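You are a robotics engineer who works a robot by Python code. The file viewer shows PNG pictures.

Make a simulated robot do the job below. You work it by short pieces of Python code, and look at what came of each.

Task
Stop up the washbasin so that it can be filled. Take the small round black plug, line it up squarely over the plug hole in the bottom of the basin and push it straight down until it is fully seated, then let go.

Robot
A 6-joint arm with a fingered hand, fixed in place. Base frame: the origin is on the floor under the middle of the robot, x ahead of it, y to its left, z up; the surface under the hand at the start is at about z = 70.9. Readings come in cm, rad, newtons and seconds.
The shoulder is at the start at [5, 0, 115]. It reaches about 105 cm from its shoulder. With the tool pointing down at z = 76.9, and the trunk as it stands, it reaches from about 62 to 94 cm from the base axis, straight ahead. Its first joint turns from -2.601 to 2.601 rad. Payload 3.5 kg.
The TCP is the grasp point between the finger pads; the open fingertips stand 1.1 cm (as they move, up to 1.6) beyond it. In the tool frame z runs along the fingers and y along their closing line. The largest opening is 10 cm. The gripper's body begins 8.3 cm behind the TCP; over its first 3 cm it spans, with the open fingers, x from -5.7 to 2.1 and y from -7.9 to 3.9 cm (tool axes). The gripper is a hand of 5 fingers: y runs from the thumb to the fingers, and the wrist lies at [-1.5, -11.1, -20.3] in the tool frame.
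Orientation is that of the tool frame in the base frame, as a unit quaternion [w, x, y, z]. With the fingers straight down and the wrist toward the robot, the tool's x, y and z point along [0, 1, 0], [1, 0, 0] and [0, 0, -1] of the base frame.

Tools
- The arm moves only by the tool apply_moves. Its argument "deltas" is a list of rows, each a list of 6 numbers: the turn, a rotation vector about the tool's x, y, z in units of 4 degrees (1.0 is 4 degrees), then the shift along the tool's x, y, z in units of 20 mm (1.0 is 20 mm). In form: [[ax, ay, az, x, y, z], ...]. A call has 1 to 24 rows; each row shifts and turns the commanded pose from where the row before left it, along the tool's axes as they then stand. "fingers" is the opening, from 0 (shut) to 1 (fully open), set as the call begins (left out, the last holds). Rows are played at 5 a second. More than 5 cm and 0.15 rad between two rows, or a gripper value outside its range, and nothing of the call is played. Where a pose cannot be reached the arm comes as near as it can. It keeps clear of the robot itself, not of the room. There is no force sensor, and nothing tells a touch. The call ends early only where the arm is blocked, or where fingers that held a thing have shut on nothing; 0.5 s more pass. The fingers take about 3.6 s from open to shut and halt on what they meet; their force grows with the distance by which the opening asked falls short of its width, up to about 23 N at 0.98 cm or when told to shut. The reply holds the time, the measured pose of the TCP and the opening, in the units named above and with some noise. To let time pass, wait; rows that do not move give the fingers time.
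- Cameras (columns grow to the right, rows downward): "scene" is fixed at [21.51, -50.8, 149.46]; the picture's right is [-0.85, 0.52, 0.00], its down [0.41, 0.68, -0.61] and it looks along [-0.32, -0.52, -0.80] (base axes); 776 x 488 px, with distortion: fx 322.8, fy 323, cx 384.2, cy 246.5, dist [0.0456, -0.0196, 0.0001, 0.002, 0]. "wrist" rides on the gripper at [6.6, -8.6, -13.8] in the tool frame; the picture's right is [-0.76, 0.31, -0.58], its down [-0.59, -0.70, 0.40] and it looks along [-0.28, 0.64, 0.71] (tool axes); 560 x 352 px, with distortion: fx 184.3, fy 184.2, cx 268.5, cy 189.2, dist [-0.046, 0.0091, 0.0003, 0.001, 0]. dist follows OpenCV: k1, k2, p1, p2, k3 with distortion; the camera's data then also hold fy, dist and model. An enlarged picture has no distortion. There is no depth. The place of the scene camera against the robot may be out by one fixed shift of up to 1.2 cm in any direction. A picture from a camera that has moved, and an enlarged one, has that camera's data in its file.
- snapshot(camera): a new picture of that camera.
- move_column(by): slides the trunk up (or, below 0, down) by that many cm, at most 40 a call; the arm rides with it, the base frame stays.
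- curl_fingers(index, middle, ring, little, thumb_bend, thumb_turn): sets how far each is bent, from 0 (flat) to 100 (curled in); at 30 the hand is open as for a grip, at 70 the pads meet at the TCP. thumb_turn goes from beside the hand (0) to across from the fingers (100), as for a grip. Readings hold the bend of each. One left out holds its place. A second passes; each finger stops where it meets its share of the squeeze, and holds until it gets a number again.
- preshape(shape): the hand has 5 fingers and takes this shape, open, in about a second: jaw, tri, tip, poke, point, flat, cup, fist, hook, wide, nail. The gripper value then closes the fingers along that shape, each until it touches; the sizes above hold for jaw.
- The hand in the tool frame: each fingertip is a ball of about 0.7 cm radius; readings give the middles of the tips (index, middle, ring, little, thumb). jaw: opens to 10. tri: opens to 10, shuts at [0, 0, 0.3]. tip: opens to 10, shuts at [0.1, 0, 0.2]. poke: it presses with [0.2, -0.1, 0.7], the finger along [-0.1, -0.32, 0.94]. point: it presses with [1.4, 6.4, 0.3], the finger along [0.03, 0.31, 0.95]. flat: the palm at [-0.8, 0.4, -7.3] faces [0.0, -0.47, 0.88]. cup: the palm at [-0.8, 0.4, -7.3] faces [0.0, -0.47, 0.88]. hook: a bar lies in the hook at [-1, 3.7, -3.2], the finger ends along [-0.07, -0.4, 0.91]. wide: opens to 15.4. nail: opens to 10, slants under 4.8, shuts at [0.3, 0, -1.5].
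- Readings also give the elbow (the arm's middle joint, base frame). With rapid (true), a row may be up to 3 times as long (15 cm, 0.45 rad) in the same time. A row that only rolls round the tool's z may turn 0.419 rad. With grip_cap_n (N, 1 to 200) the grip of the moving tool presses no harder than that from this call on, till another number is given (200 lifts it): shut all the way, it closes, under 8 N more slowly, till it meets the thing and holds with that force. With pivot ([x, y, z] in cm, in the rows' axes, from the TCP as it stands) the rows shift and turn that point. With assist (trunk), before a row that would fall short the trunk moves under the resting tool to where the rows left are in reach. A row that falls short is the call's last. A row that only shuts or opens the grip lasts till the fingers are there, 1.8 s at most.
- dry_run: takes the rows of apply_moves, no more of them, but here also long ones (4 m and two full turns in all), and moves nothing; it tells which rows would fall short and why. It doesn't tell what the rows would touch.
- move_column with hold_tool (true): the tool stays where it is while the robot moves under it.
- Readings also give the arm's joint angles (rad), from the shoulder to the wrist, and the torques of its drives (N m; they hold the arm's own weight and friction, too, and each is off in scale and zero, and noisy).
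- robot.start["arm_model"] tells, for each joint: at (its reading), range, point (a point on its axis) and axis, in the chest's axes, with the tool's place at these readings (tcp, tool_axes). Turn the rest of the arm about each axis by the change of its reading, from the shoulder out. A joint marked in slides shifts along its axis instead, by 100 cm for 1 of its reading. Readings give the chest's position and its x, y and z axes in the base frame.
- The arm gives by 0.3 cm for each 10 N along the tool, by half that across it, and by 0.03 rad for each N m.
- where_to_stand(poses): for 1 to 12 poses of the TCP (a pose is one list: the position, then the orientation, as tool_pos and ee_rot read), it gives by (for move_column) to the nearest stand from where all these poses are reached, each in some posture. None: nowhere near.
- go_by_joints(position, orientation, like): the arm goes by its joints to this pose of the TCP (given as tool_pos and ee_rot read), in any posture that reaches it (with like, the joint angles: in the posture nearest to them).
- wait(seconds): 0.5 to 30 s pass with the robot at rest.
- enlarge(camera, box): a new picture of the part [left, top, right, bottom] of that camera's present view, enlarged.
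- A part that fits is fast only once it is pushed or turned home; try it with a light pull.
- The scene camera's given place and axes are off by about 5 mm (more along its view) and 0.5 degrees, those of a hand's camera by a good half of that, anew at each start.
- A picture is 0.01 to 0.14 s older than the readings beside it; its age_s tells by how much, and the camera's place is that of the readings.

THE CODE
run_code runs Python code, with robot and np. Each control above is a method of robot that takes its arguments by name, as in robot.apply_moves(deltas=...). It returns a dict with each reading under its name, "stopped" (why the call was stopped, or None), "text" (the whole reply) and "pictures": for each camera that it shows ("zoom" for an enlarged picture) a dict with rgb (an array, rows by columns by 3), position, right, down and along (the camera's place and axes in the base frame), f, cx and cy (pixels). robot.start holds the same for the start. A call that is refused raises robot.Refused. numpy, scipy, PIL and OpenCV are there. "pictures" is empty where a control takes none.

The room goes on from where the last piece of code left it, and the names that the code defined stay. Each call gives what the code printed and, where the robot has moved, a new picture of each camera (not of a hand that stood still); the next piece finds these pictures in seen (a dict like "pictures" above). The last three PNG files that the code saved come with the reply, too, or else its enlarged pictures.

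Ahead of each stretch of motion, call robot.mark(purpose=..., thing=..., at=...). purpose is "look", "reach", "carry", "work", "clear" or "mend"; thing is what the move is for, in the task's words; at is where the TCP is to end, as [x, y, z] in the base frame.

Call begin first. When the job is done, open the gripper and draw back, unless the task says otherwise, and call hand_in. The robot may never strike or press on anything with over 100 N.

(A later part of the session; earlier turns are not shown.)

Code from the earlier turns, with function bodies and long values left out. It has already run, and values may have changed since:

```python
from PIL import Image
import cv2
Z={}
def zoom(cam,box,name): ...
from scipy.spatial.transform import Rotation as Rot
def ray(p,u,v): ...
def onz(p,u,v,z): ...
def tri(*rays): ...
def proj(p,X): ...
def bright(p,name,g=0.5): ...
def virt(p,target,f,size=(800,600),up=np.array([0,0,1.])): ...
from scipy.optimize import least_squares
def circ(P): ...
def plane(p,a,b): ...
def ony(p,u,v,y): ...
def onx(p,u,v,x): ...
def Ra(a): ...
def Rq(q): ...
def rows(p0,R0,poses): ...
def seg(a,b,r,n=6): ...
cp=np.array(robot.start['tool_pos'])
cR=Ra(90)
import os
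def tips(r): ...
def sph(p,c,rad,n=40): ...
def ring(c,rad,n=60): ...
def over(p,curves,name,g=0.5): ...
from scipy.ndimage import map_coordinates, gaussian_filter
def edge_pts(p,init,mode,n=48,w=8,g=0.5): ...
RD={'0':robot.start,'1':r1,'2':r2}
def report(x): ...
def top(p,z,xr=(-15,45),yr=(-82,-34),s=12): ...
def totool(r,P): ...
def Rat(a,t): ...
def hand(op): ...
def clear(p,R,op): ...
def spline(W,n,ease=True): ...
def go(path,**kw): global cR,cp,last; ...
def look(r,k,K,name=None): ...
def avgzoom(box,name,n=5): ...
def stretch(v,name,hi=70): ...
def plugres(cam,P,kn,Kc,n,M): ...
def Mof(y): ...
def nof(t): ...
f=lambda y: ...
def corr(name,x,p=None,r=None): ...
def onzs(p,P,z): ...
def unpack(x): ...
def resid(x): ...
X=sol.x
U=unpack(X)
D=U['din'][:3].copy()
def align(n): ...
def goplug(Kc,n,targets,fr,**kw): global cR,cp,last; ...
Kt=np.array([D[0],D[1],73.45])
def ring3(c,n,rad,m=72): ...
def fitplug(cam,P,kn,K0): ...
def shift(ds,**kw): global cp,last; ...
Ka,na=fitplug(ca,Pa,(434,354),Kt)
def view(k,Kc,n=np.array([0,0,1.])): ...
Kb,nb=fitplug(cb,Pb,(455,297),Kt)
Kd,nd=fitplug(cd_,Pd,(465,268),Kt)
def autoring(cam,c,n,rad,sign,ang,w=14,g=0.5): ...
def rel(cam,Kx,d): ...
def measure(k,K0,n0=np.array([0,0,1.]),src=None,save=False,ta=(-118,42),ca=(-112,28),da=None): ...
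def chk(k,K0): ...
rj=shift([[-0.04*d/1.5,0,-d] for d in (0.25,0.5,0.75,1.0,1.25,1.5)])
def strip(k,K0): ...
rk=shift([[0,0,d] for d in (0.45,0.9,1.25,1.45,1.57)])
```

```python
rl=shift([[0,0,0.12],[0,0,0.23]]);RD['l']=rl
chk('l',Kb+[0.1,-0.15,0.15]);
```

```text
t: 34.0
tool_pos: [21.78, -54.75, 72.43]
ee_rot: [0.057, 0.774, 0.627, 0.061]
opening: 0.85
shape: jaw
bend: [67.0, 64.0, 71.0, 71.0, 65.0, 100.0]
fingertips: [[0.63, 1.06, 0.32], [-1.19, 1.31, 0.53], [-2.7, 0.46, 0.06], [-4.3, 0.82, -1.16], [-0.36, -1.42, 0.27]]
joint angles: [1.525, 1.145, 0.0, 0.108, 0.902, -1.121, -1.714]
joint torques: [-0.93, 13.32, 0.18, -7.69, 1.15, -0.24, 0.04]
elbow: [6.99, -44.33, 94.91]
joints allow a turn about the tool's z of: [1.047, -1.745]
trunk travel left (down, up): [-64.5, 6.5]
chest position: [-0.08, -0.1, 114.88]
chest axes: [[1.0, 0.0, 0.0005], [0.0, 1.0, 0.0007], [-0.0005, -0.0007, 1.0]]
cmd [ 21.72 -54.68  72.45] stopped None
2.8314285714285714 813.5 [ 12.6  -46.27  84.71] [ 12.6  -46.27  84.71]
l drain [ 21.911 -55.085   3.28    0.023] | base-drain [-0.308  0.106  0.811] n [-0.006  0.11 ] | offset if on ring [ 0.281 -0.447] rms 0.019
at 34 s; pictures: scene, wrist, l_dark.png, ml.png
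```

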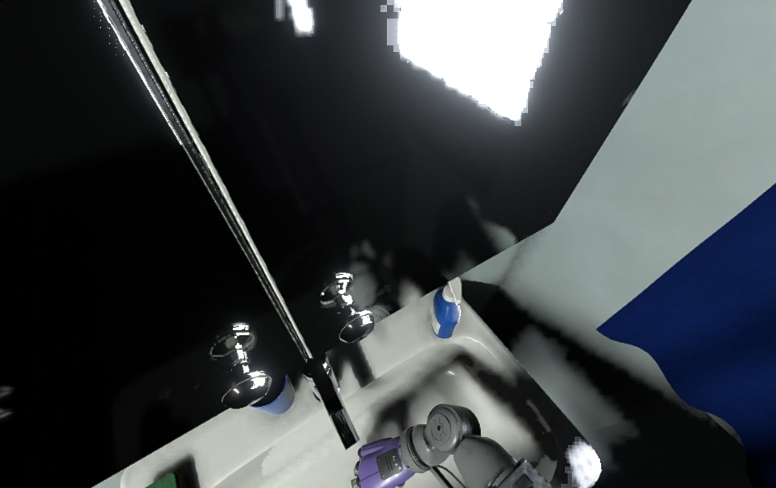

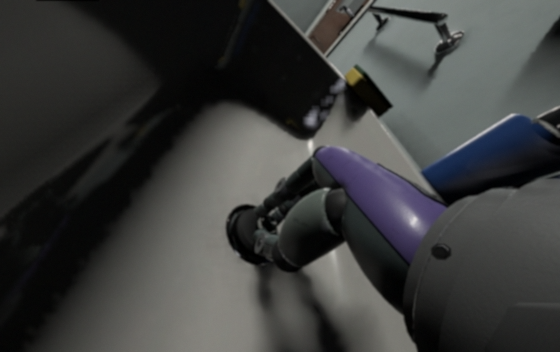

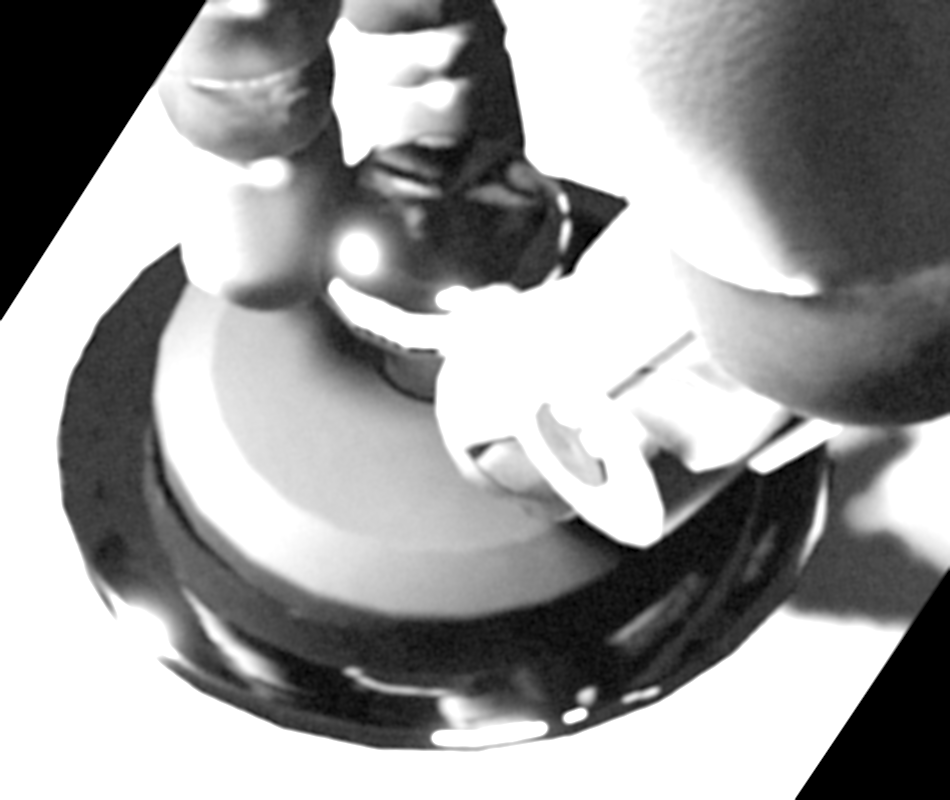

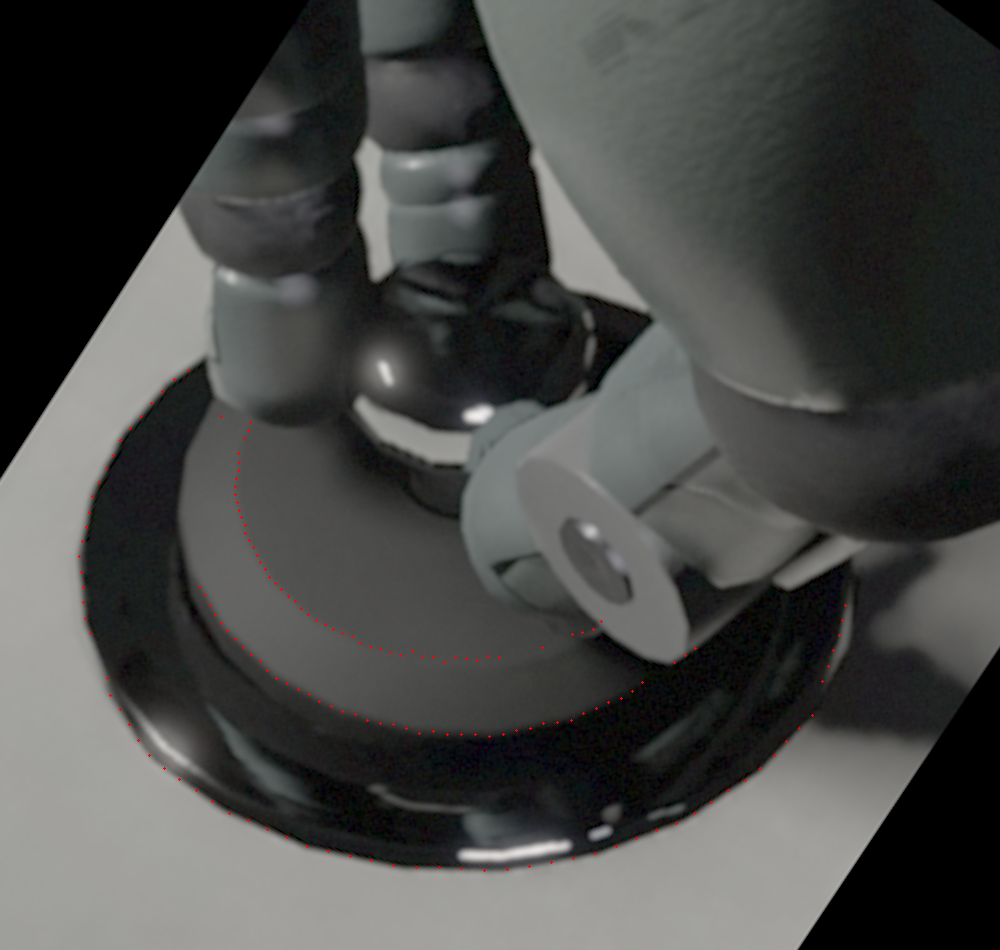

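```python
for dz in (3,4,5): print(dz,clear(cp+[0,0,dz],cR,1.5))
robot.mark(purpose='work',thing='small round black plug',at=[float(a) for a in cp+[0,0,4.8]])
rm=shift([[0,0,d] for d in (0.5,1.4,2.5,3.6,4.4,4.8)],grip_cap_n=9);RD['m']=rm
p=avgzoom([190,200,288,290],'wm_p')
v=virt(p,D+[0,0,3.0],2000,(950,900));Z['vmp']=v;stretch(v,'vmp',60)
```

```text
3 [(2.3, 'palm', 'spout'), (4.4, 'fing', 'spout'), (4.6, 'cam', 'rim')]
4 [(1.6, 'palm', 'spout'), (3.4, 'fing', 'spout'), (5.3, 'cam', 'rim')]
5 [(0.9, 'palm', 'spout'), (2.4, 'fing', 'spout'), (5.5, 'fing', 'ledge')]
t: 35.9
tool_pos: [21.9, -54.79, 77.3]
ee_rot: [0.057, 0.774, 0.627, 0.064]
opening: 0.85
shape: jaw
bend: [67.0, 63.0, 71.0, 71.0, 65.0, 100.0]
fingertips: [[0.72, 1.04, 0.27], [-1.17, 1.44, 0.59], [-2.7, 0.46, 0.06], [-4.3, 0.82, -1.16], [-0.5, -1.36, 0.06]]
joint angles: [1.525, 1.222, 0.0, 0.093, 0.876, -1.169, -1.648]
joint torques: [-0.43, 13.7, 0.2, -6.08, 1.14, -0.2, 0.03]
elbow: [7.17, -44.33, 98.57]
joints allow a turn about the tool's z of: [1.047, -1.745]
trunk travel left (down, up): [-64.5, 6.5]
chest position: [-0.07, -0.1, 114.88]
chest axes: [[1.0, 0.0, 0.0005], [0.0, 1.0, 0.0007], [-0.0005, -0.0007, 1.0]]
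cmd [ 21.72 -54.68  77.25] stopped None
0.8361343537414966 699.6 [ 12.61 -46.3   89.48] [ 12.61 -46.3   89.48]
at 36 s; pictures: scene, wrist, vmp.png
```

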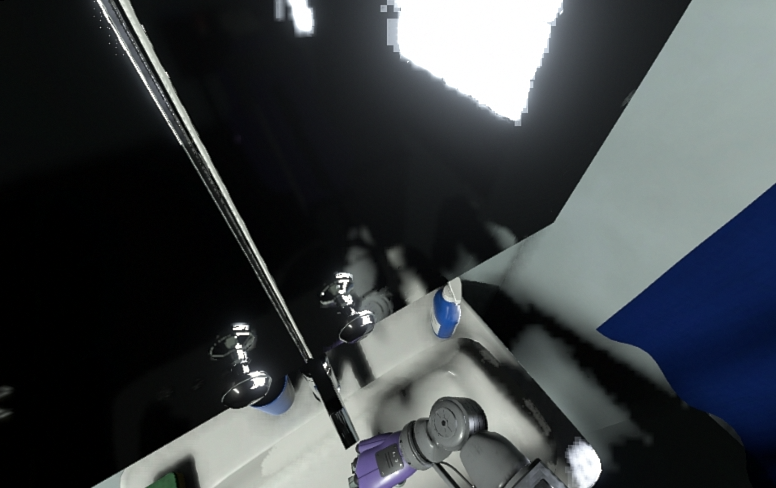

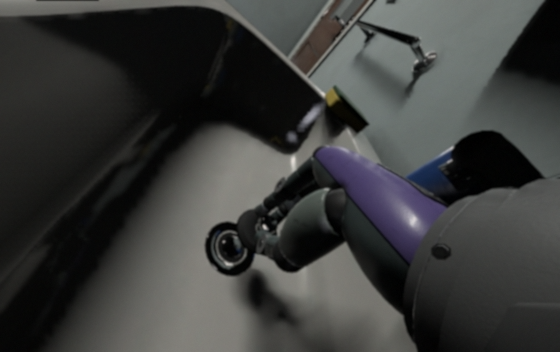

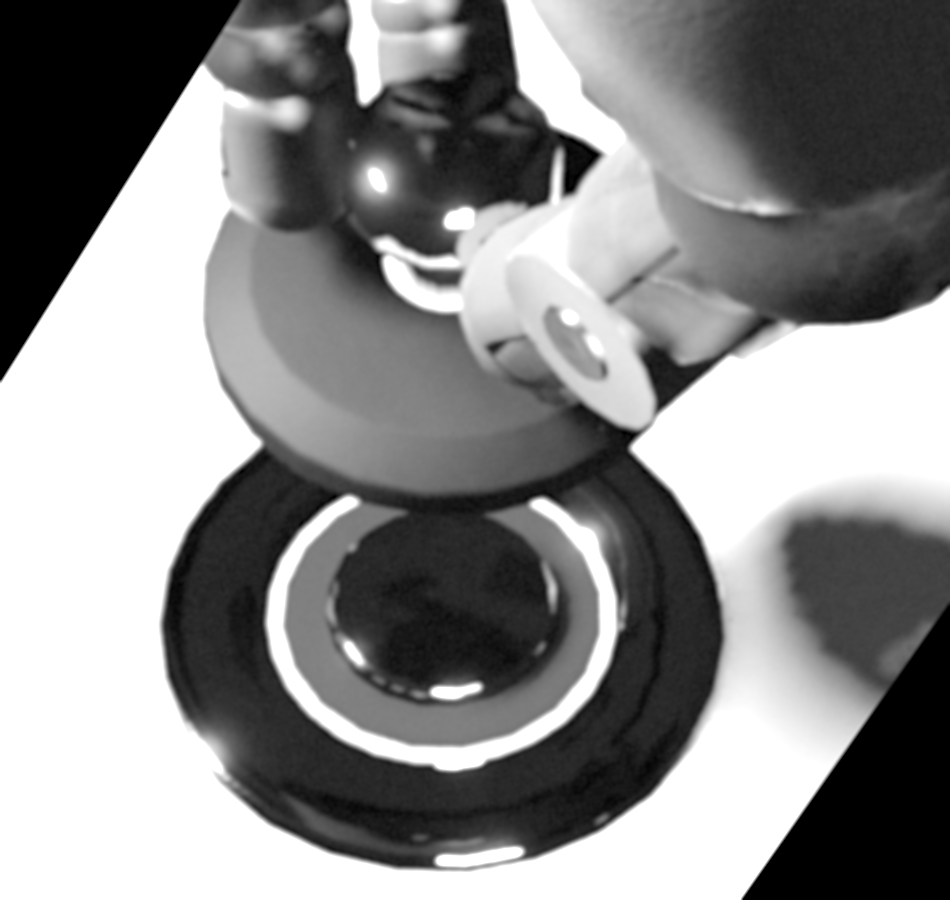

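```python
Pm=dict(top=[(230,210),(207,262),(204,305),(211,348),(230,392),(268,435),(318,467),(378,488),(438,495),(500,490),(560,472),(605,447),(553,128),(580,141),(603,155)],
 cre=[(261,228),(250,268),(255,312),(277,355),(316,395),(368,422),(430,436),(490,434),(540,421)],
 stem=[(381,260),(386,282),(408,303),(440,313),(460,313)],
 bot=[(263,443),(312,480),(370,503),(432,512),(495,509),(555,494),(605,467),(632,445)])
dom=[(263,447),(222,485),(187,528),(166,580),(161,630),(167,680),(187,728),(270,820),(335,852),(410,868),(490,868),(560,852),(625,820),(675,775),(708,715),(722,650),(719,600),(703,545),(672,492),(633,450)]
dim=[(350,502),(310,530),(284,572),(275,620),(285,668),(315,712),(360,743),(415,757),(475,756),(530,738),(575,703),(602,658),(609,610),(598,562),(572,525),(538,503)]
cm=corr('vmp',X);Km,nm=fitplug(cm,Pm,(453,175),Kt+[0,0,4]);dm=circ(onzs(cm,dom,70.3));print(totool(rm,Km),dm,circ(onzs(cm,dim,70.3)))
```

```text
K [ 22.073 -55.33   77.051] n [-0.103  0.053  0.993] skirt [ 22.309 -55.451  74.766] 0.016324814860438172
[-0.499  0.236  0.279] [ 21.918 -55.032   3.293   0.033] [ 21.937 -55.03    1.959   0.012]
at 36 s; pictures: none, as the robot has not moved
```

```python
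Kc=cp+np.array([21.9,-55.17,77.28])-np.array(rm['tool_pos']);n=np.array([-0.09,0.045,1]);n/=np.linalg.norm(n)
ds=[0.5,1.4,2.4,3.3,4.0,4.5,4.8,4.97];fr=[0.05,0.25,0.55,0.85,1,1,1,1]
tg=[Kc+[0.02*f,0.09*f,-d] for d,f in zip(ds,fr)]
k=cR.T@(Kc-cp)
for t,f in zip(tg,fr):
    R=Rot.from_rotvec(align(n)*f).as_matrix()@cR;print(t-R@k,clear(t-R@k,R,1.5))
```

```text
[ 21.721 -54.676  76.751] [(1.3, 'palm', 'spout'), (3.1, 'fing', 'spout'), (5.5, 'fing', 'ledge')]
[ 21.725 -54.658  75.854] [(1.9, 'palm', 'spout'), (4.0, 'fing', 'spout'), (5.2, 'cam', 'rim')]
[ 21.732 -54.631  74.859] [(2.5, 'palm', 'spout'), (4.9, 'cam', 'rim'), (5.1, 'fing', 'spout')]
[ 21.739 -54.605  73.964] [(2.9, 'palm', 'spout'), (4.7, 'cam', 'rim'), (5.2, 'fing', 'ledge')]
[ 21.743 -54.591  73.267] [(3.4, 'palm', 'spout'), (4.5, 'cam', 'rim'), (5.2, 'fing', 'ledge')]
[ 21.743 -54.591  72.767] [(3.8, 'palm', 'spout'), (4.3, 'cam', 'rim'), (5.2, 'fing', 'ledge')]
[ 21.743 -54.591  72.467] [(4.0, 'palm', 'spout'), (4.1, 'cam', 'rim'), (5.2, 'fing', 'ledge')]
[ 21.743 -54.591  72.297] [(4.1, 'cam', 'rim'), (4.1, 'palm', 'spout'), (5.2, 'fing', 'ledge')]
at 36 s; pictures: none, as the robot has not moved
```

```python
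robot.mark(purpose='work',thing='small round black plug',at=[21.74,-54.59,72.3])
rn=goplug(Kc,n,tg,fr);RD['n']=rn
chk('n',Kb+[0.05,-0.05,0.1]);
```

```text
t: 37.8
tool_pos: [21.74, -54.71, 72.29]
ee_rot: [0.008, 0.778, 0.626, 0.043]
opening: 0.84
shape: jaw
bend: [67.0, 63.0, 71.0, 71.0, 65.0, 100.0]
fingertips: [[0.72, 1.04, 0.27], [-1.17, 1.44, 0.59], [-2.7, 0.46, 0.06], [-4.3, 0.82, -1.16], [-0.5, -1.36, 0.06]]
joint angles: [1.496, 1.168, 0.0, 0.113, 0.785, -1.126, -1.6]
joint torques: [-0.86, 13.89, 0.28, -7.57, 0.95, -0.12, 0.03]
elbow: [8.5, -45.35, 95.79]
joints allow a turn about the tool's z of: [1.047, -1.745]
trunk travel left (down, up): [-64.5, 6.5]
chest position: [-0.07, -0.09, 114.88]
chest axes: [[1.0, 0.0, 0.0005], [0.0, 1.0, 0.0006], [-0.0005, -0.0006, 1.0]]
cmd [ 21.743 -54.591  72.297] stopped None
5.808117346938776 813.5 [ 13.51 -46.9   85.6 ] [ 13.51 -46.9   85.6 ]
n drain [ 21.65  -55.002   3.251   0.018] | base-drain [-0.567  0.206  1.5  ] n [0.034 0.299] | offset if on ring [ 0.299 -0.666] rms 0.04
at 38 s; pictures: scene, wrist, n_dark.png, mn.png
```

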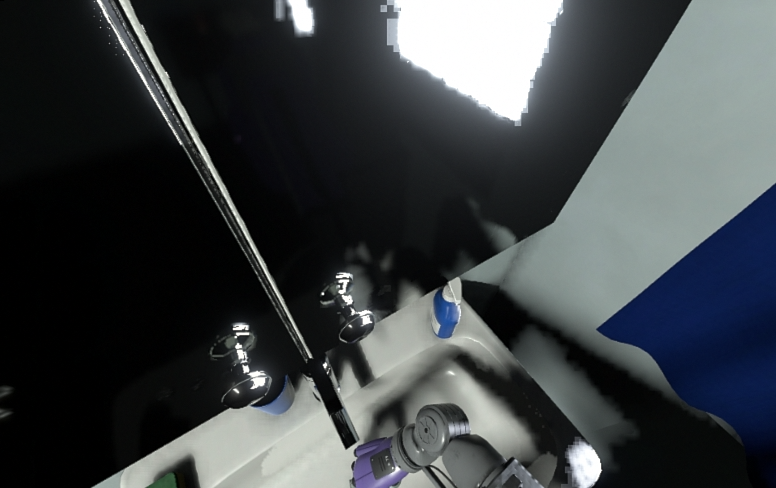

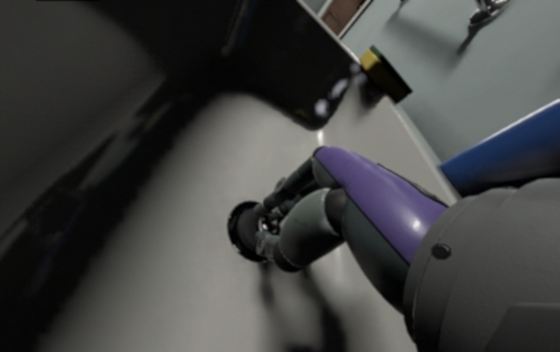

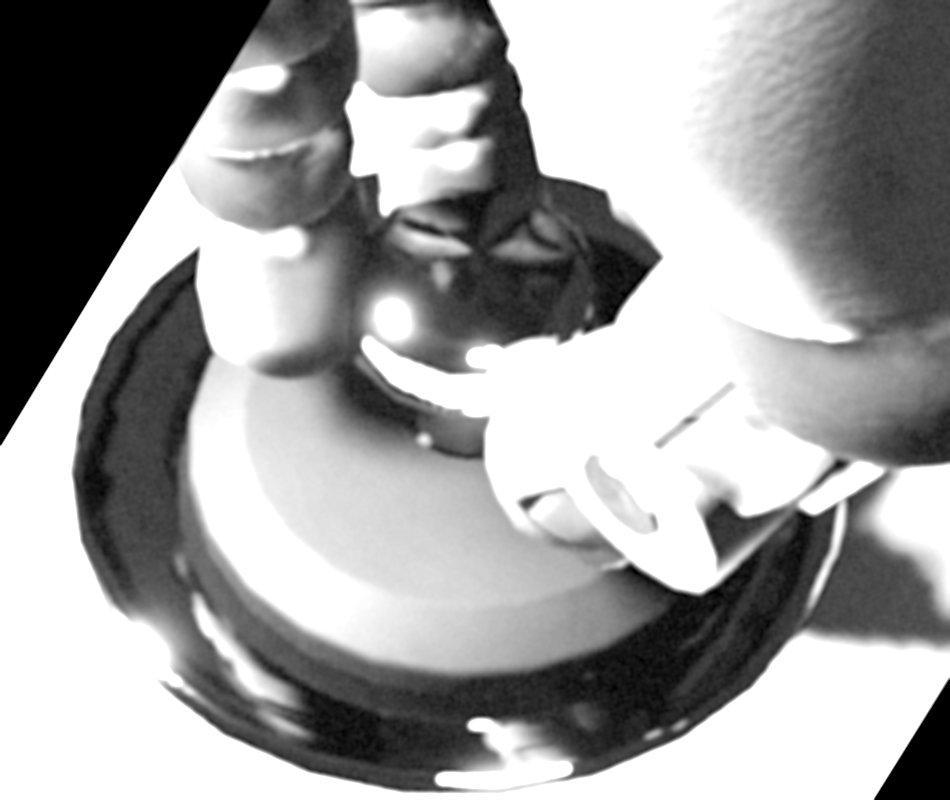

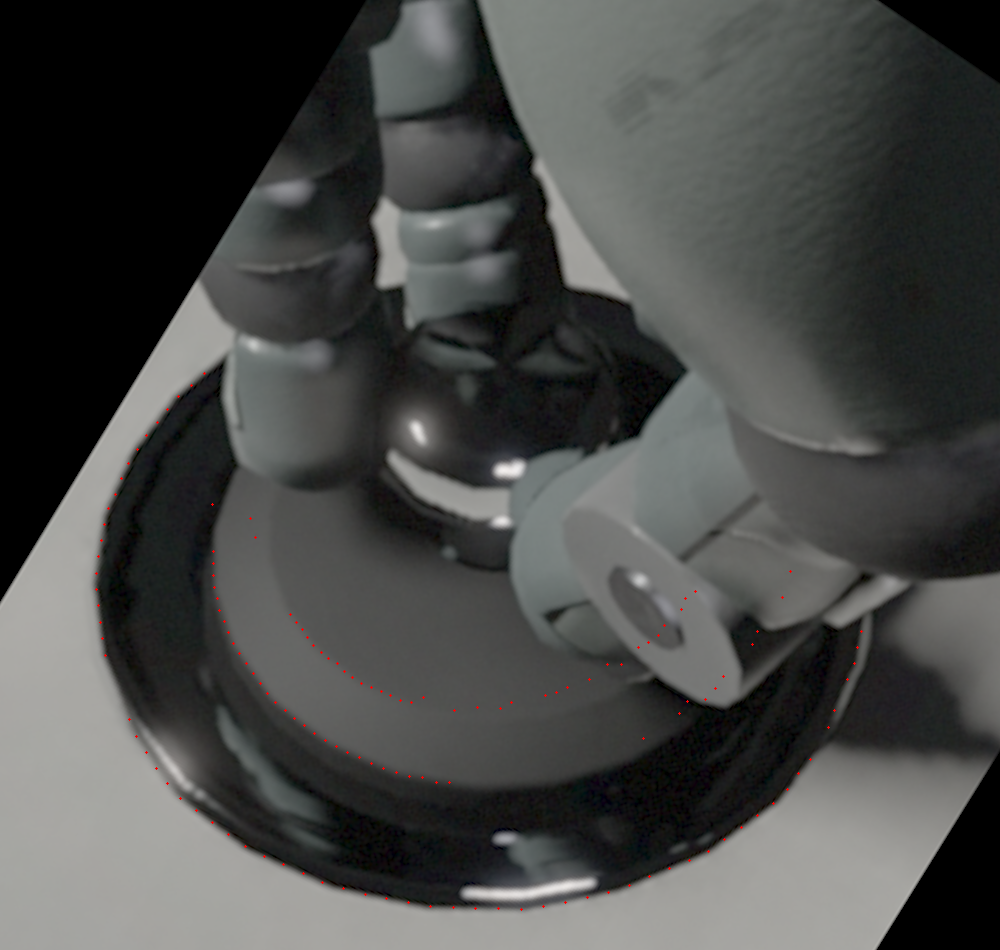

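```python
def flat(k,off0=(0,0),hb=0.16,ta=(-112,40),save=False,da=None):
    v=virt(Z['w%s_p'%k],D+[0,0,0.8],2300,(1000,950));Z['v%sm'%k]=v;cam=corr('v%sm'%k,X);up=np.array([0,0,1.])
    c=np.array([21.78,-55.05,70.3]);R=3.28
    def fit(c,R,sign,ang,ws,fixR=False):
        c=c.copy()
        for w in ws:
            P=autoring(cam,c,up,R,sign,ang,w);Q=onzs(cam,P,c[2])
            s=least_squares(lambda y:(np.linalg.norm(Q[:,:2]-y[:2],axis=1)-(R if fixR else y[2]))/0.015,np.r_[c[:2],R],loss='cauchy');c[:2]=s.x[:2];R=R if fixR else s.x[2]
        return c,R,P
    c,R,P=fit(c,3.275,1,np.arange(-130,55,2.) if da is None else da,(22,8),True)
    t,_,P2=fit(c+[off0[0],off0[1],hb+0.31],2.365,-1,np.arange(*ta,2.),(14,7),True)
    if save:
        im=(255*(np.clip(cam['rgb'],0,255)/255.)**0.45).astype(np.uint8).copy()
        for q in P+P2: cv2.circle(im,(int(round(q[0])),int(round(q[1]))),1,(255,0,0),-1)
        Image.fromarray(im).save('m%s.png'%k)
    print(k,'drain',c[:2],'plug offset',t[:2]-c[:2]);return t[:2]-c[:2]
for k,o in [('a',(-0.1,0.1)),('b',(-0.1,0.1)),('c',(-0.1,0.1)),('f',(0,-0.15)),('g',(0.05,-0.05)),('i',(0,0)),('j',(0,0)),('k',(0,0)),('n',(-0.05,-0.03))]: flat(k,o,save=k=='n')
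```

```text
a drain [ 21.817 -54.952] plug offset [-0.152  0.11 ]
b drain [ 21.78  -55.058] plug offset [-0.168  0.081]
c drain [ 21.84  -55.018] plug offset [-0.16   0.077]
f drain [ 21.68  -54.982] plug offset [-0.096 -0.184]
g drain [ 21.815 -55.048] plug offset [ 0.01  -0.104]
i drain [ 21.696 -55.041] plug offset [-0.064 -0.002]
j drain [ 21.794 -55.068] plug offset [-0.077 -0.013]
k drain [ 21.791 -55.184] plug offset [-0.064 -0.071]
n drain [ 21.666 -55.042] plug offset [-0.188 -0.006]
at 38 s; pictures: mn.png
```

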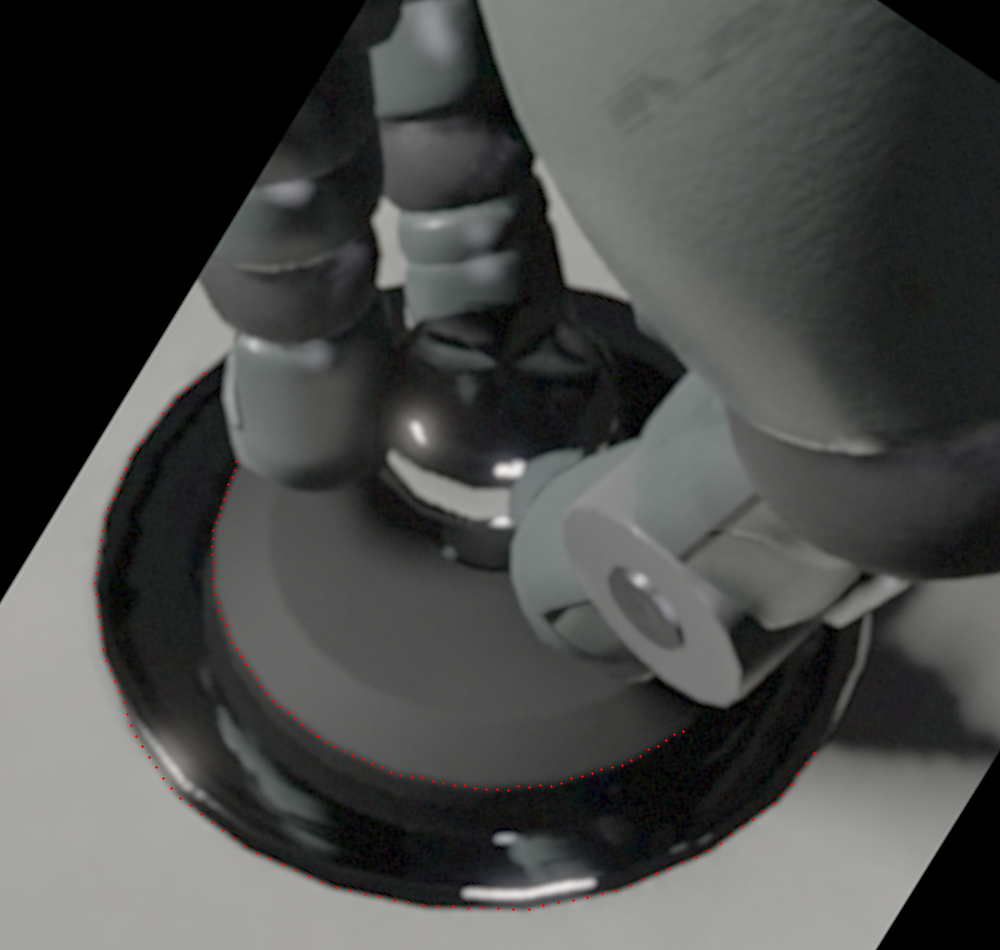

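```python
robot.mark(purpose='work',thing='small round black plug',at=[21.88,-54.6,72.0])
ro=shift([[0.14,0,0]]+[[0.13,-0.03*d,-d] for d in (0.1,0.35,0.65,0.95,1.2,1.45,1.45)]);RD['o']=ro
view('o',Kb);os.remove('voo.png');os.remove('vop.png');flat('o',(-0.05,-0.03),save=True);
```

```text
t: 39.5
tool_pos: [21.93, -54.75, 72.07]
ee_rot: [0.016, 0.777, 0.627, 0.043]
opening: 0.93
shape: jaw
bend: [68.0, 65.0, 71.0, 71.0, 65.0, 100.0]
fingertips: [[0.57, 0.95, 0.32], [-1.07, 1.18, 0.59], [-2.7, 0.46, 0.06], [-4.3, 0.82, -1.16], [-0.47, -1.53, 0.15]]
joint angles: [1.496, 1.161, 0.0, 0.115, 0.801, -1.117, -1.62]
joint torques: [0.26, -1.04, 0.05, 0.98, -3.46, 0.78, -0.15]
elbow: [8.35, -45.69, 95.19]
joints allow a turn about the tool's z of: [1.047, -1.745]
trunk travel left (down, up): [-64.5, 6.5]
chest position: [-0.16, 0.02, 114.92]
chest axes: [[1.0, 0.0001, 0.0012], [-0.0001, 1.0, -0.0012], [-0.0012, 0.0012, 1.0]]
cmd [ 21.873 -54.635  70.847] stopped None
4.444430272108844 813.5 [ 13.59 -46.83  85.19] [ 13.59 -46.83  85.19]
o drain [ 21.751 -55.06 ] plug offset [-0.133 -0.017]
at 40 s; pictures: scene, wrist, mo.png
```

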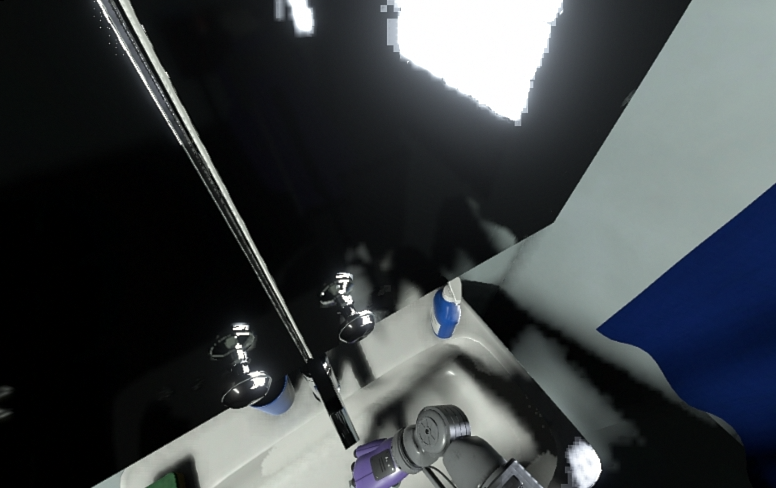

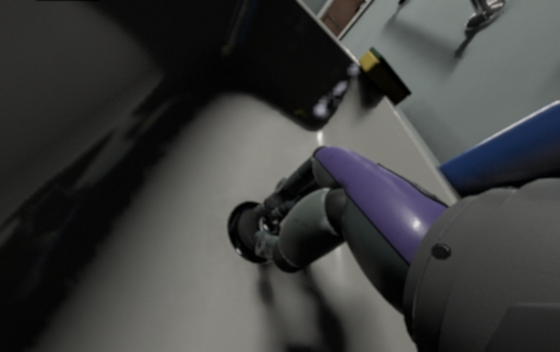

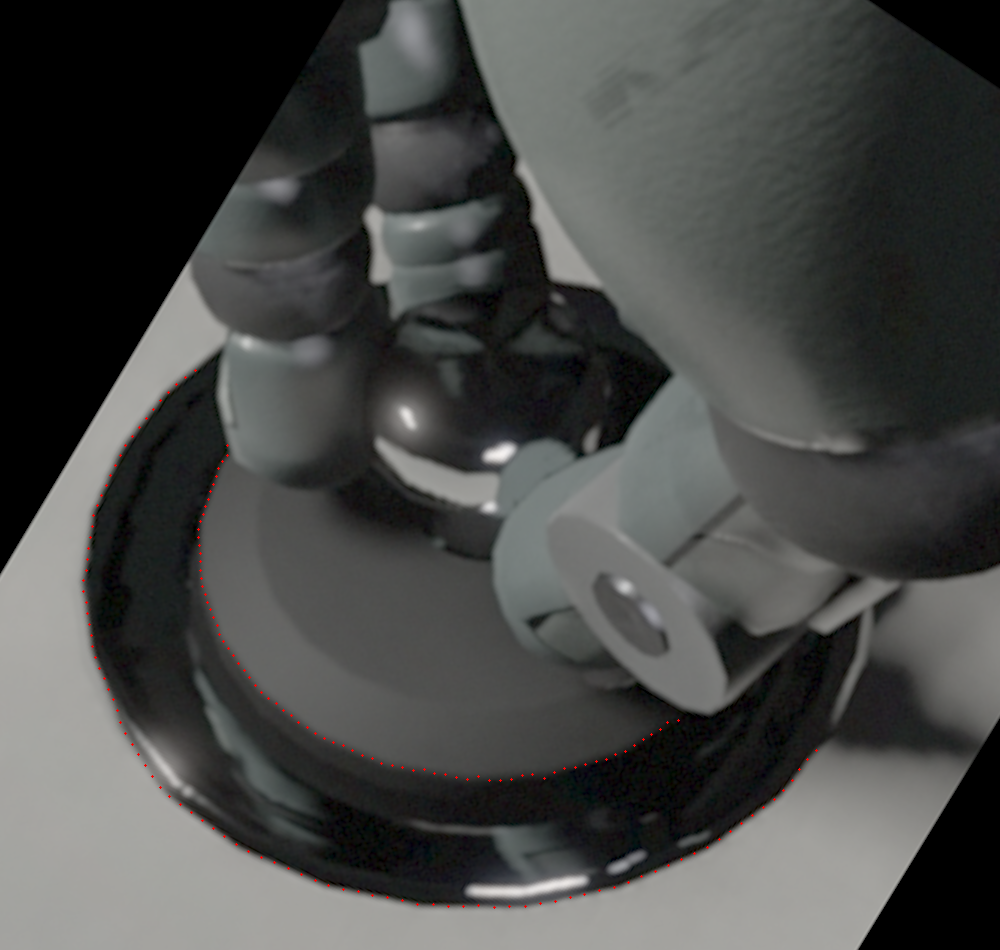

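```python
robot.mark(purpose='work',thing='small round black plug',at=[21.87,-54.62,72.42])
rp=shift([[0,0.02*d,d] for d in (0.45,0.9,1.25,1.45,1.56)]);RD['p']=rp
def chk2(k):
    view(k,Kb);os.remove('v%so.png'%k);os.remove('v%sp.png'%k)
    v=virt(Z['w%s_p'%k],D+[0,0,0.3],2300,(950,800));stretch(v,'%s_dark'%k,26)
    return flat(k,(-0.05,-0.03))
chk2('p');
```

```text
t: 41.0
tool_pos: [21.95, -54.48, 72.42]
ee_rot: [0.008, 0.778, 0.627, 0.043]
opening: 0.9
shape: jaw
bend: [67.0, 65.0, 71.0, 71.0, 65.0, 100.0]
fingertips: [[0.58, 1.09, 0.33], [-1.11, 1.07, 0.53], [-2.7, 0.46, 0.06], [-4.3, 0.82, -1.16], [-0.07, -1.6, 0.16]]
joint angles: [1.494, 1.169, 0.0, 0.113, 0.785, -1.126, -1.597]
joint torques: [0.2, 14.25, 0.42, -7.29, 1.03, -0.12, 0.07]
elbow: [8.36, -45.13, 95.86]
joints allow a turn about the tool's z of: [1.047, -1.745]
trunk travel left (down, up): [-64.5, 6.5]
chest position: [-0.02, -0.16, 114.93]
chest axes: [[1.0, 0.0, 0.0004], [0.0, 1.0, 0.0007], [-0.0004, -0.0007, 1.0]]
cmd [ 21.873 -54.604  72.407] stopped None
1.2969336734693877 813.5 [ 13.98 -46.95  85.6 ] [ 13.98 -46.95  85.6 ]
p drain [ 21.905 -55.098] plug offset [-0.041  0.17 ]
at 41 s; pictures: scene, wrist, p_dark.png
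```

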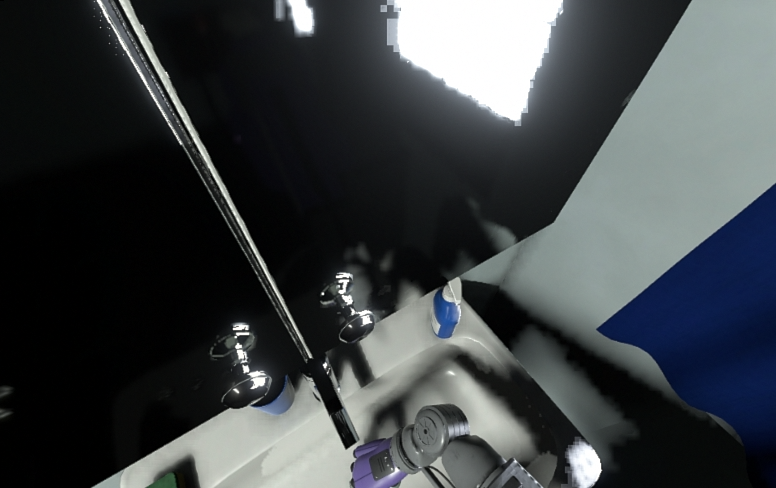

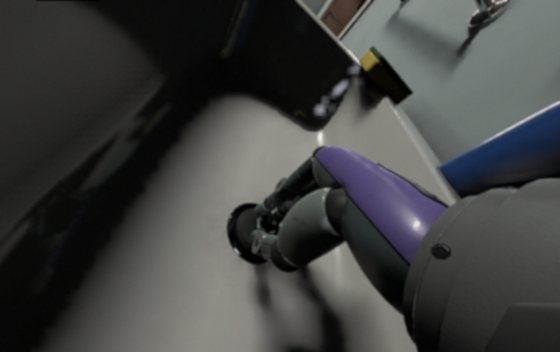

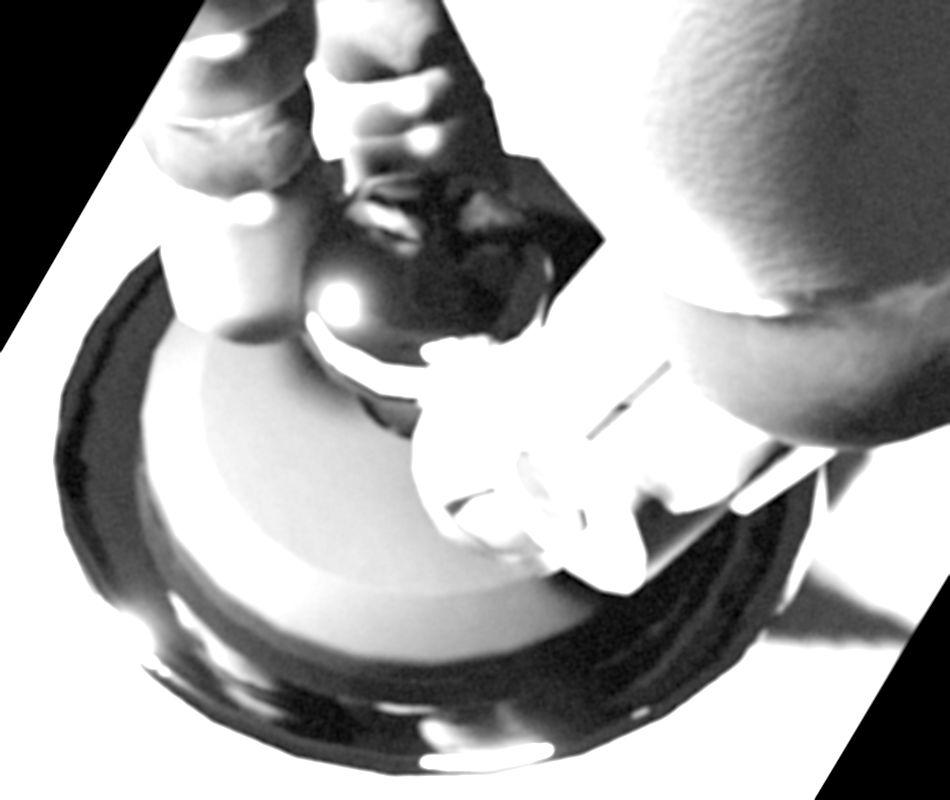

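```python
robot.mark(purpose='work',thing='small round black plug',at=[float(a) for a in cp+[0,0.35,-0.08]])
rq=shift([[0,0.15,-0.05],[0,0.35,-0.08]]);RD['q']=rq
view('q',Kb);os.remove('vqo.png');os.remove('vqp.png')
v=virt(Z['wq_p'],D+[0,0,0.3],2300,(950,800));stretch(v,'q_dark',26)
flat('q',(-0.04,0.2));flat('q',(-0.04,0.35));flat('q',(-0.04,0.5));
```

```text
t: 41.8
tool_pos: [22.03, -54.33, 72.26]
ee_rot: [0.009, 0.778, 0.627, 0.043]
opening: 1.26
shape: jaw
bend: [68.0, 64.0, 71.0, 71.0, 65.0, 100.0]
fingertips: [[0.71, 1.12, 0.27], [-1.09, 1.22, 0.53], [-2.7, 0.46, 0.06], [-4.3, 0.82, -1.16], [-0.28, -1.43, 0.25]]
joint angles: [1.492, 1.166, 0.0, 0.112, 0.787, -1.121, -1.6]
joint torques: [-0.42, 12.94, 0.01, -7.67, 0.63, -0.24, 0.03]
elbow: [8.59, -45.08, 95.63]
joints allow a turn about the tool's z of: [1.047, -1.745]
trunk travel left (down, up): [-64.5, 6.5]
chest position: [-0.02, -0.15, 114.93]
chest axes: [[1.0, 0.0, 0.0004], [0.0, 1.0, 0.0006], [-0.0004, -0.0006, 1.0]]
cmd [ 21.873 -54.254  72.327] stopped None
2.858591836734694 813.5 [ 13.92 -46.51  85.57] [ 13.92 -46.51  85.57]
q drain [ 21.884 -54.996] plug offset [-0.034  0.232]
q drain [ 21.884 -54.996] plug offset [0.011 0.419]
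q drain [ 21.884 -54.996] plug offset [0.01  0.419]
at 42 s; pictures: scene, wrist, q_dark.png
```

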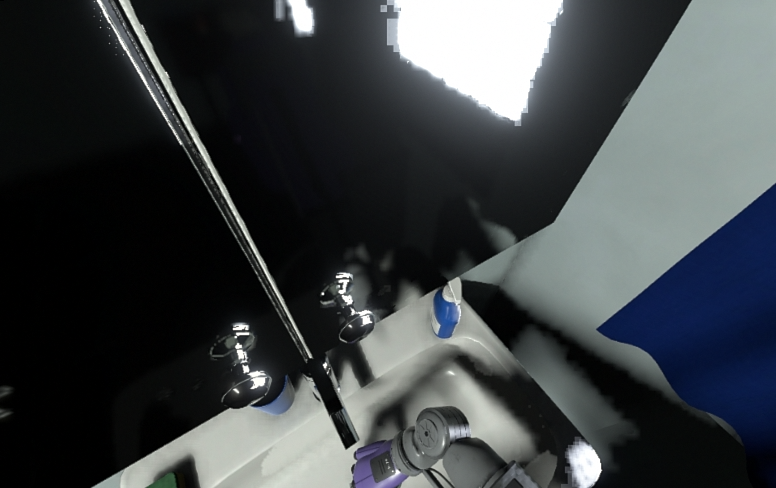

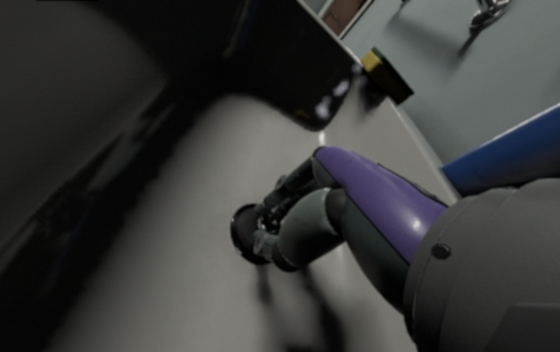

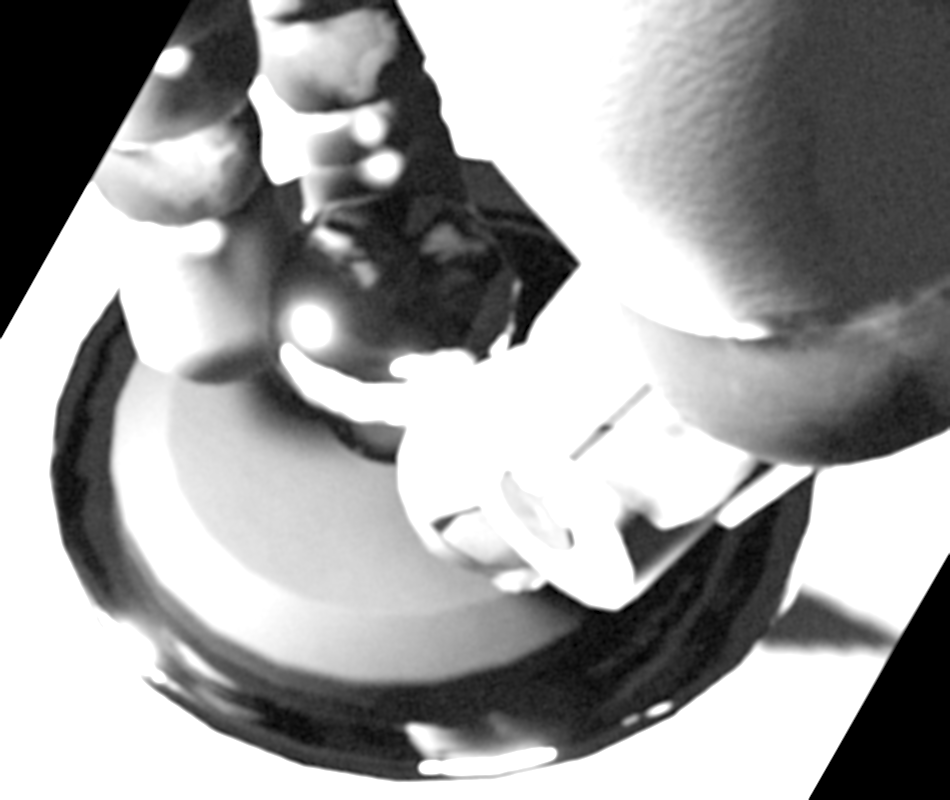

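```python
robot.mark(purpose='work',thing='small round black plug',at=[float(a) for a in cp+[0,-0.55,0]])
rr=shift([[0,-0.25,0.03],[0,-0.55,0.0]],grip_cap_n=6);RD['r']=rr
view('r',Kb);os.remove('vro.png');os.remove('vrp.png')
v=virt(Z['wr_p'],D+[0,0,0.3],2300,(950,800));stretch(v,'r_dark',26)
flat('r',(0,-0.15));flat('r',(0,0.1));flat('r',(0,-0.03),save=True);
```

```text
t: 42.6
tool_pos: [21.83, -54.83, 72.2]
ee_rot: [0.009, 0.779, 0.626, 0.042]
opening: 0.9
shape: jaw
bend: [67.0, 65.0, 71.0, 71.0, 65.0, 100.0]
fingertips: [[0.59, 1.07, 0.27], [-1.09, 1.22, 0.53], [-2.7, 0.46, 0.06], [-4.3, 0.82, -1.16], [-0.25, -1.59, 0.25]]
joint angles: [1.494, 1.169, 0.0, 0.115, 0.784, -1.126, -1.597]
joint torques: [-0.4, 14.15, 0.43, -6.84, 0.85, 0.26, -0.02]
elbow: [8.69, -45.5, 95.6]
joints allow a turn about the tool's z of: [1.047, -1.745]
trunk travel left (down, up): [-64.5, 6.5]
chest position: [-0.02, -0.14, 114.93]
chest axes: [[1.0, 0.0, 0.0005], [0.0, 1.0, 0.0006], [-0.0005, -0.0006, 1.0]]
cmd [ 21.873 -54.804  72.327] stopped None
1.1077261904761906 813.5 [ 13.84 -47.02  85.63] [ 13.84 -47.02  85.63]
r drain [ 21.852 -55.052] plug offset [-0.076 -0.031]
r drain [ 21.852 -55.052] plug offset [-0.074 -0.013]
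r drain [ 21.852 -55.052] plug offset [-0.077 -0.031]
at 43 s; pictures: scene, wrist, r_dark.png, mr.png
```

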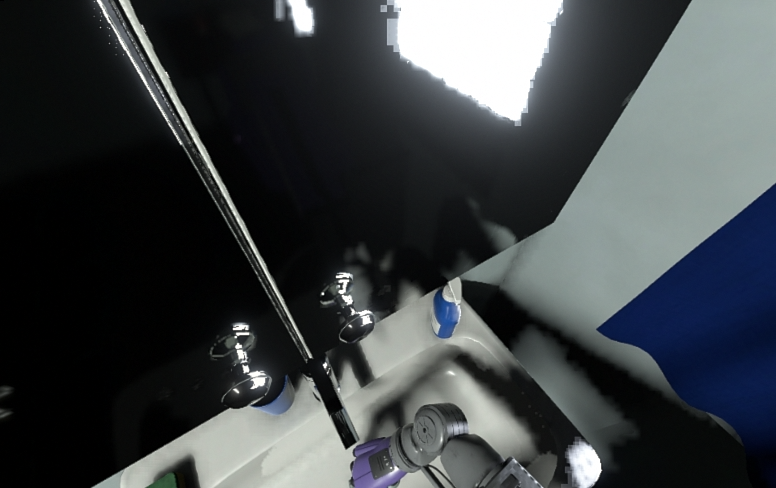

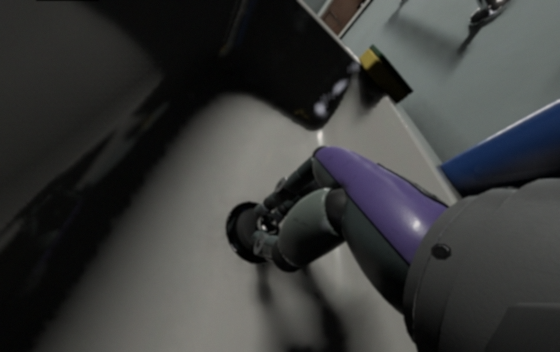

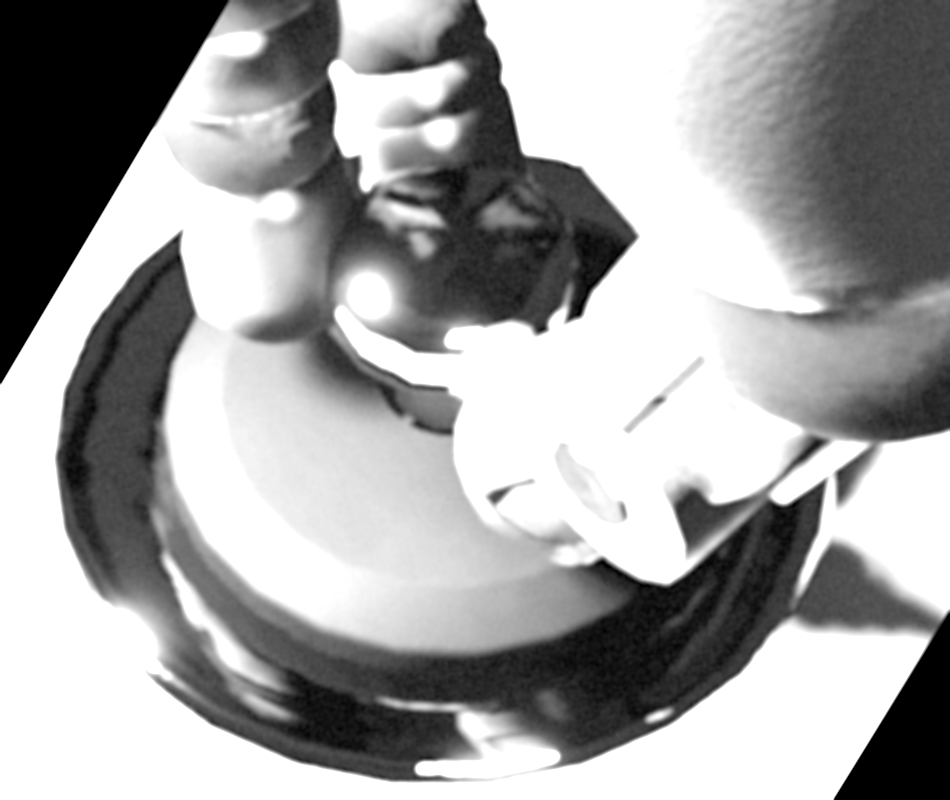

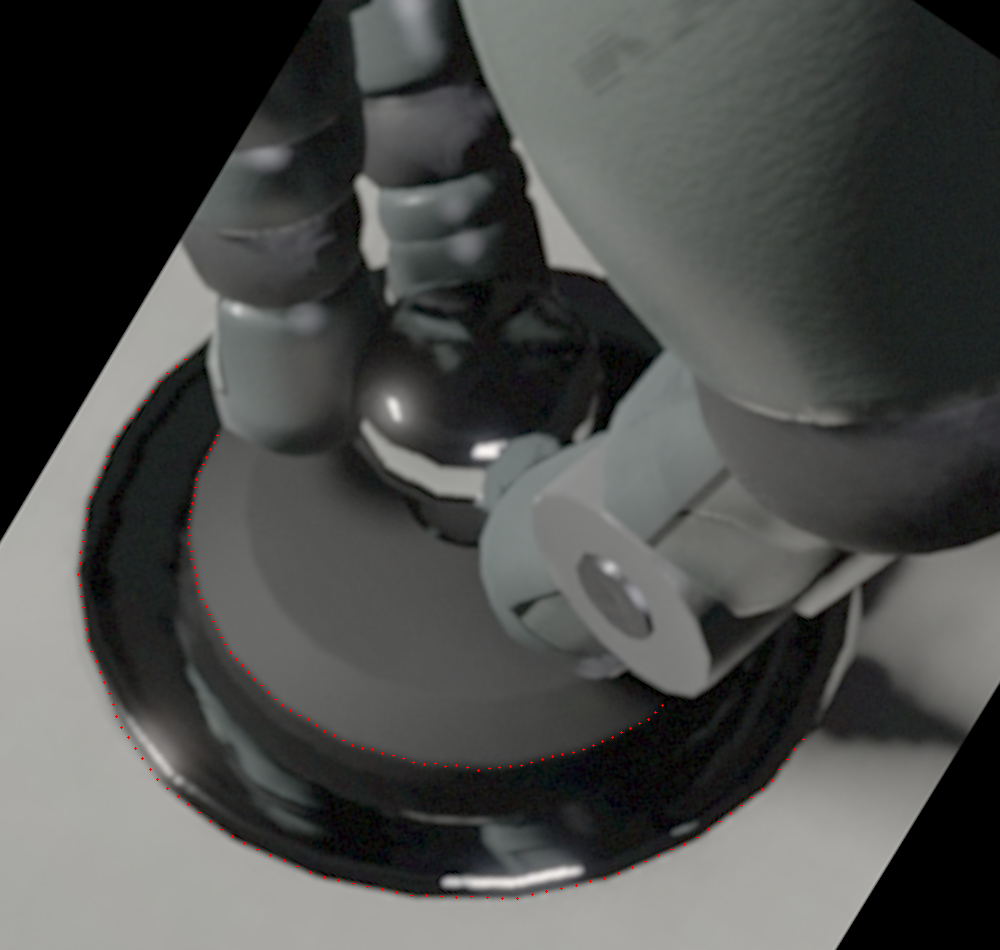

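```python
robot.mark(purpose='work',thing='small round black plug',at=[21.88,-54.8,72.0])
rs=shift([[0.02,-0.02*d,-d] for d in (0.25,0.6,0.95,1.3,1.6,1.85,2.1)]);RD['t']=rs
view('t',Kb);os.remove('vto.png');os.remove('vtp.png');flat('t',(-0.05,-0.03),save=True);
```

```text
t: 44.2
tool_pos: [21.9, -54.97, 72.02]
ee_rot: [0.015, 0.778, 0.627, 0.039]
opening: 1.39
shape: jaw
bend: [66.0, 66.0, 71.0, 71.0, 61.0, 100.0]
fingertips: [[0.62, 1.19, 0.32], [-1.14, 1.31, 0.42], [-2.7, 0.46, 0.06], [-4.3, 0.82, -1.16], [-0.34, -1.5, 0.06]]
joint angles: [1.494, 1.161, 0.0, 0.119, 0.794, -1.114, -1.614]
joint torques: [-0.66, -8.25, 0.09, 3.66, -4.73, 0.77, -0.17]
elbow: [8.58, -45.69, 95.07]
joints allow a turn about the tool's z of: [1.047, -1.745]
trunk travel left (down, up): [-64.5, 6.5]
chest position: [-0.17, 0.23, 115.12]
chest axes: [[1.0, 0.0, 0.0015], [0.0, 1.0, -0.0018], [-0.0015, 0.0018, 1.0]]
cmd [ 21.893 -54.846  70.227] stopped None
1.2191683673469387 813.5 [ 13.78 -46.94  85.11] [ 13.78 -46.94  85.11]
t drain [ 21.798 -54.999] plug offset [-0.108 -0.09 ]
at 44 s; pictures: scene, wrist, mt.png
```

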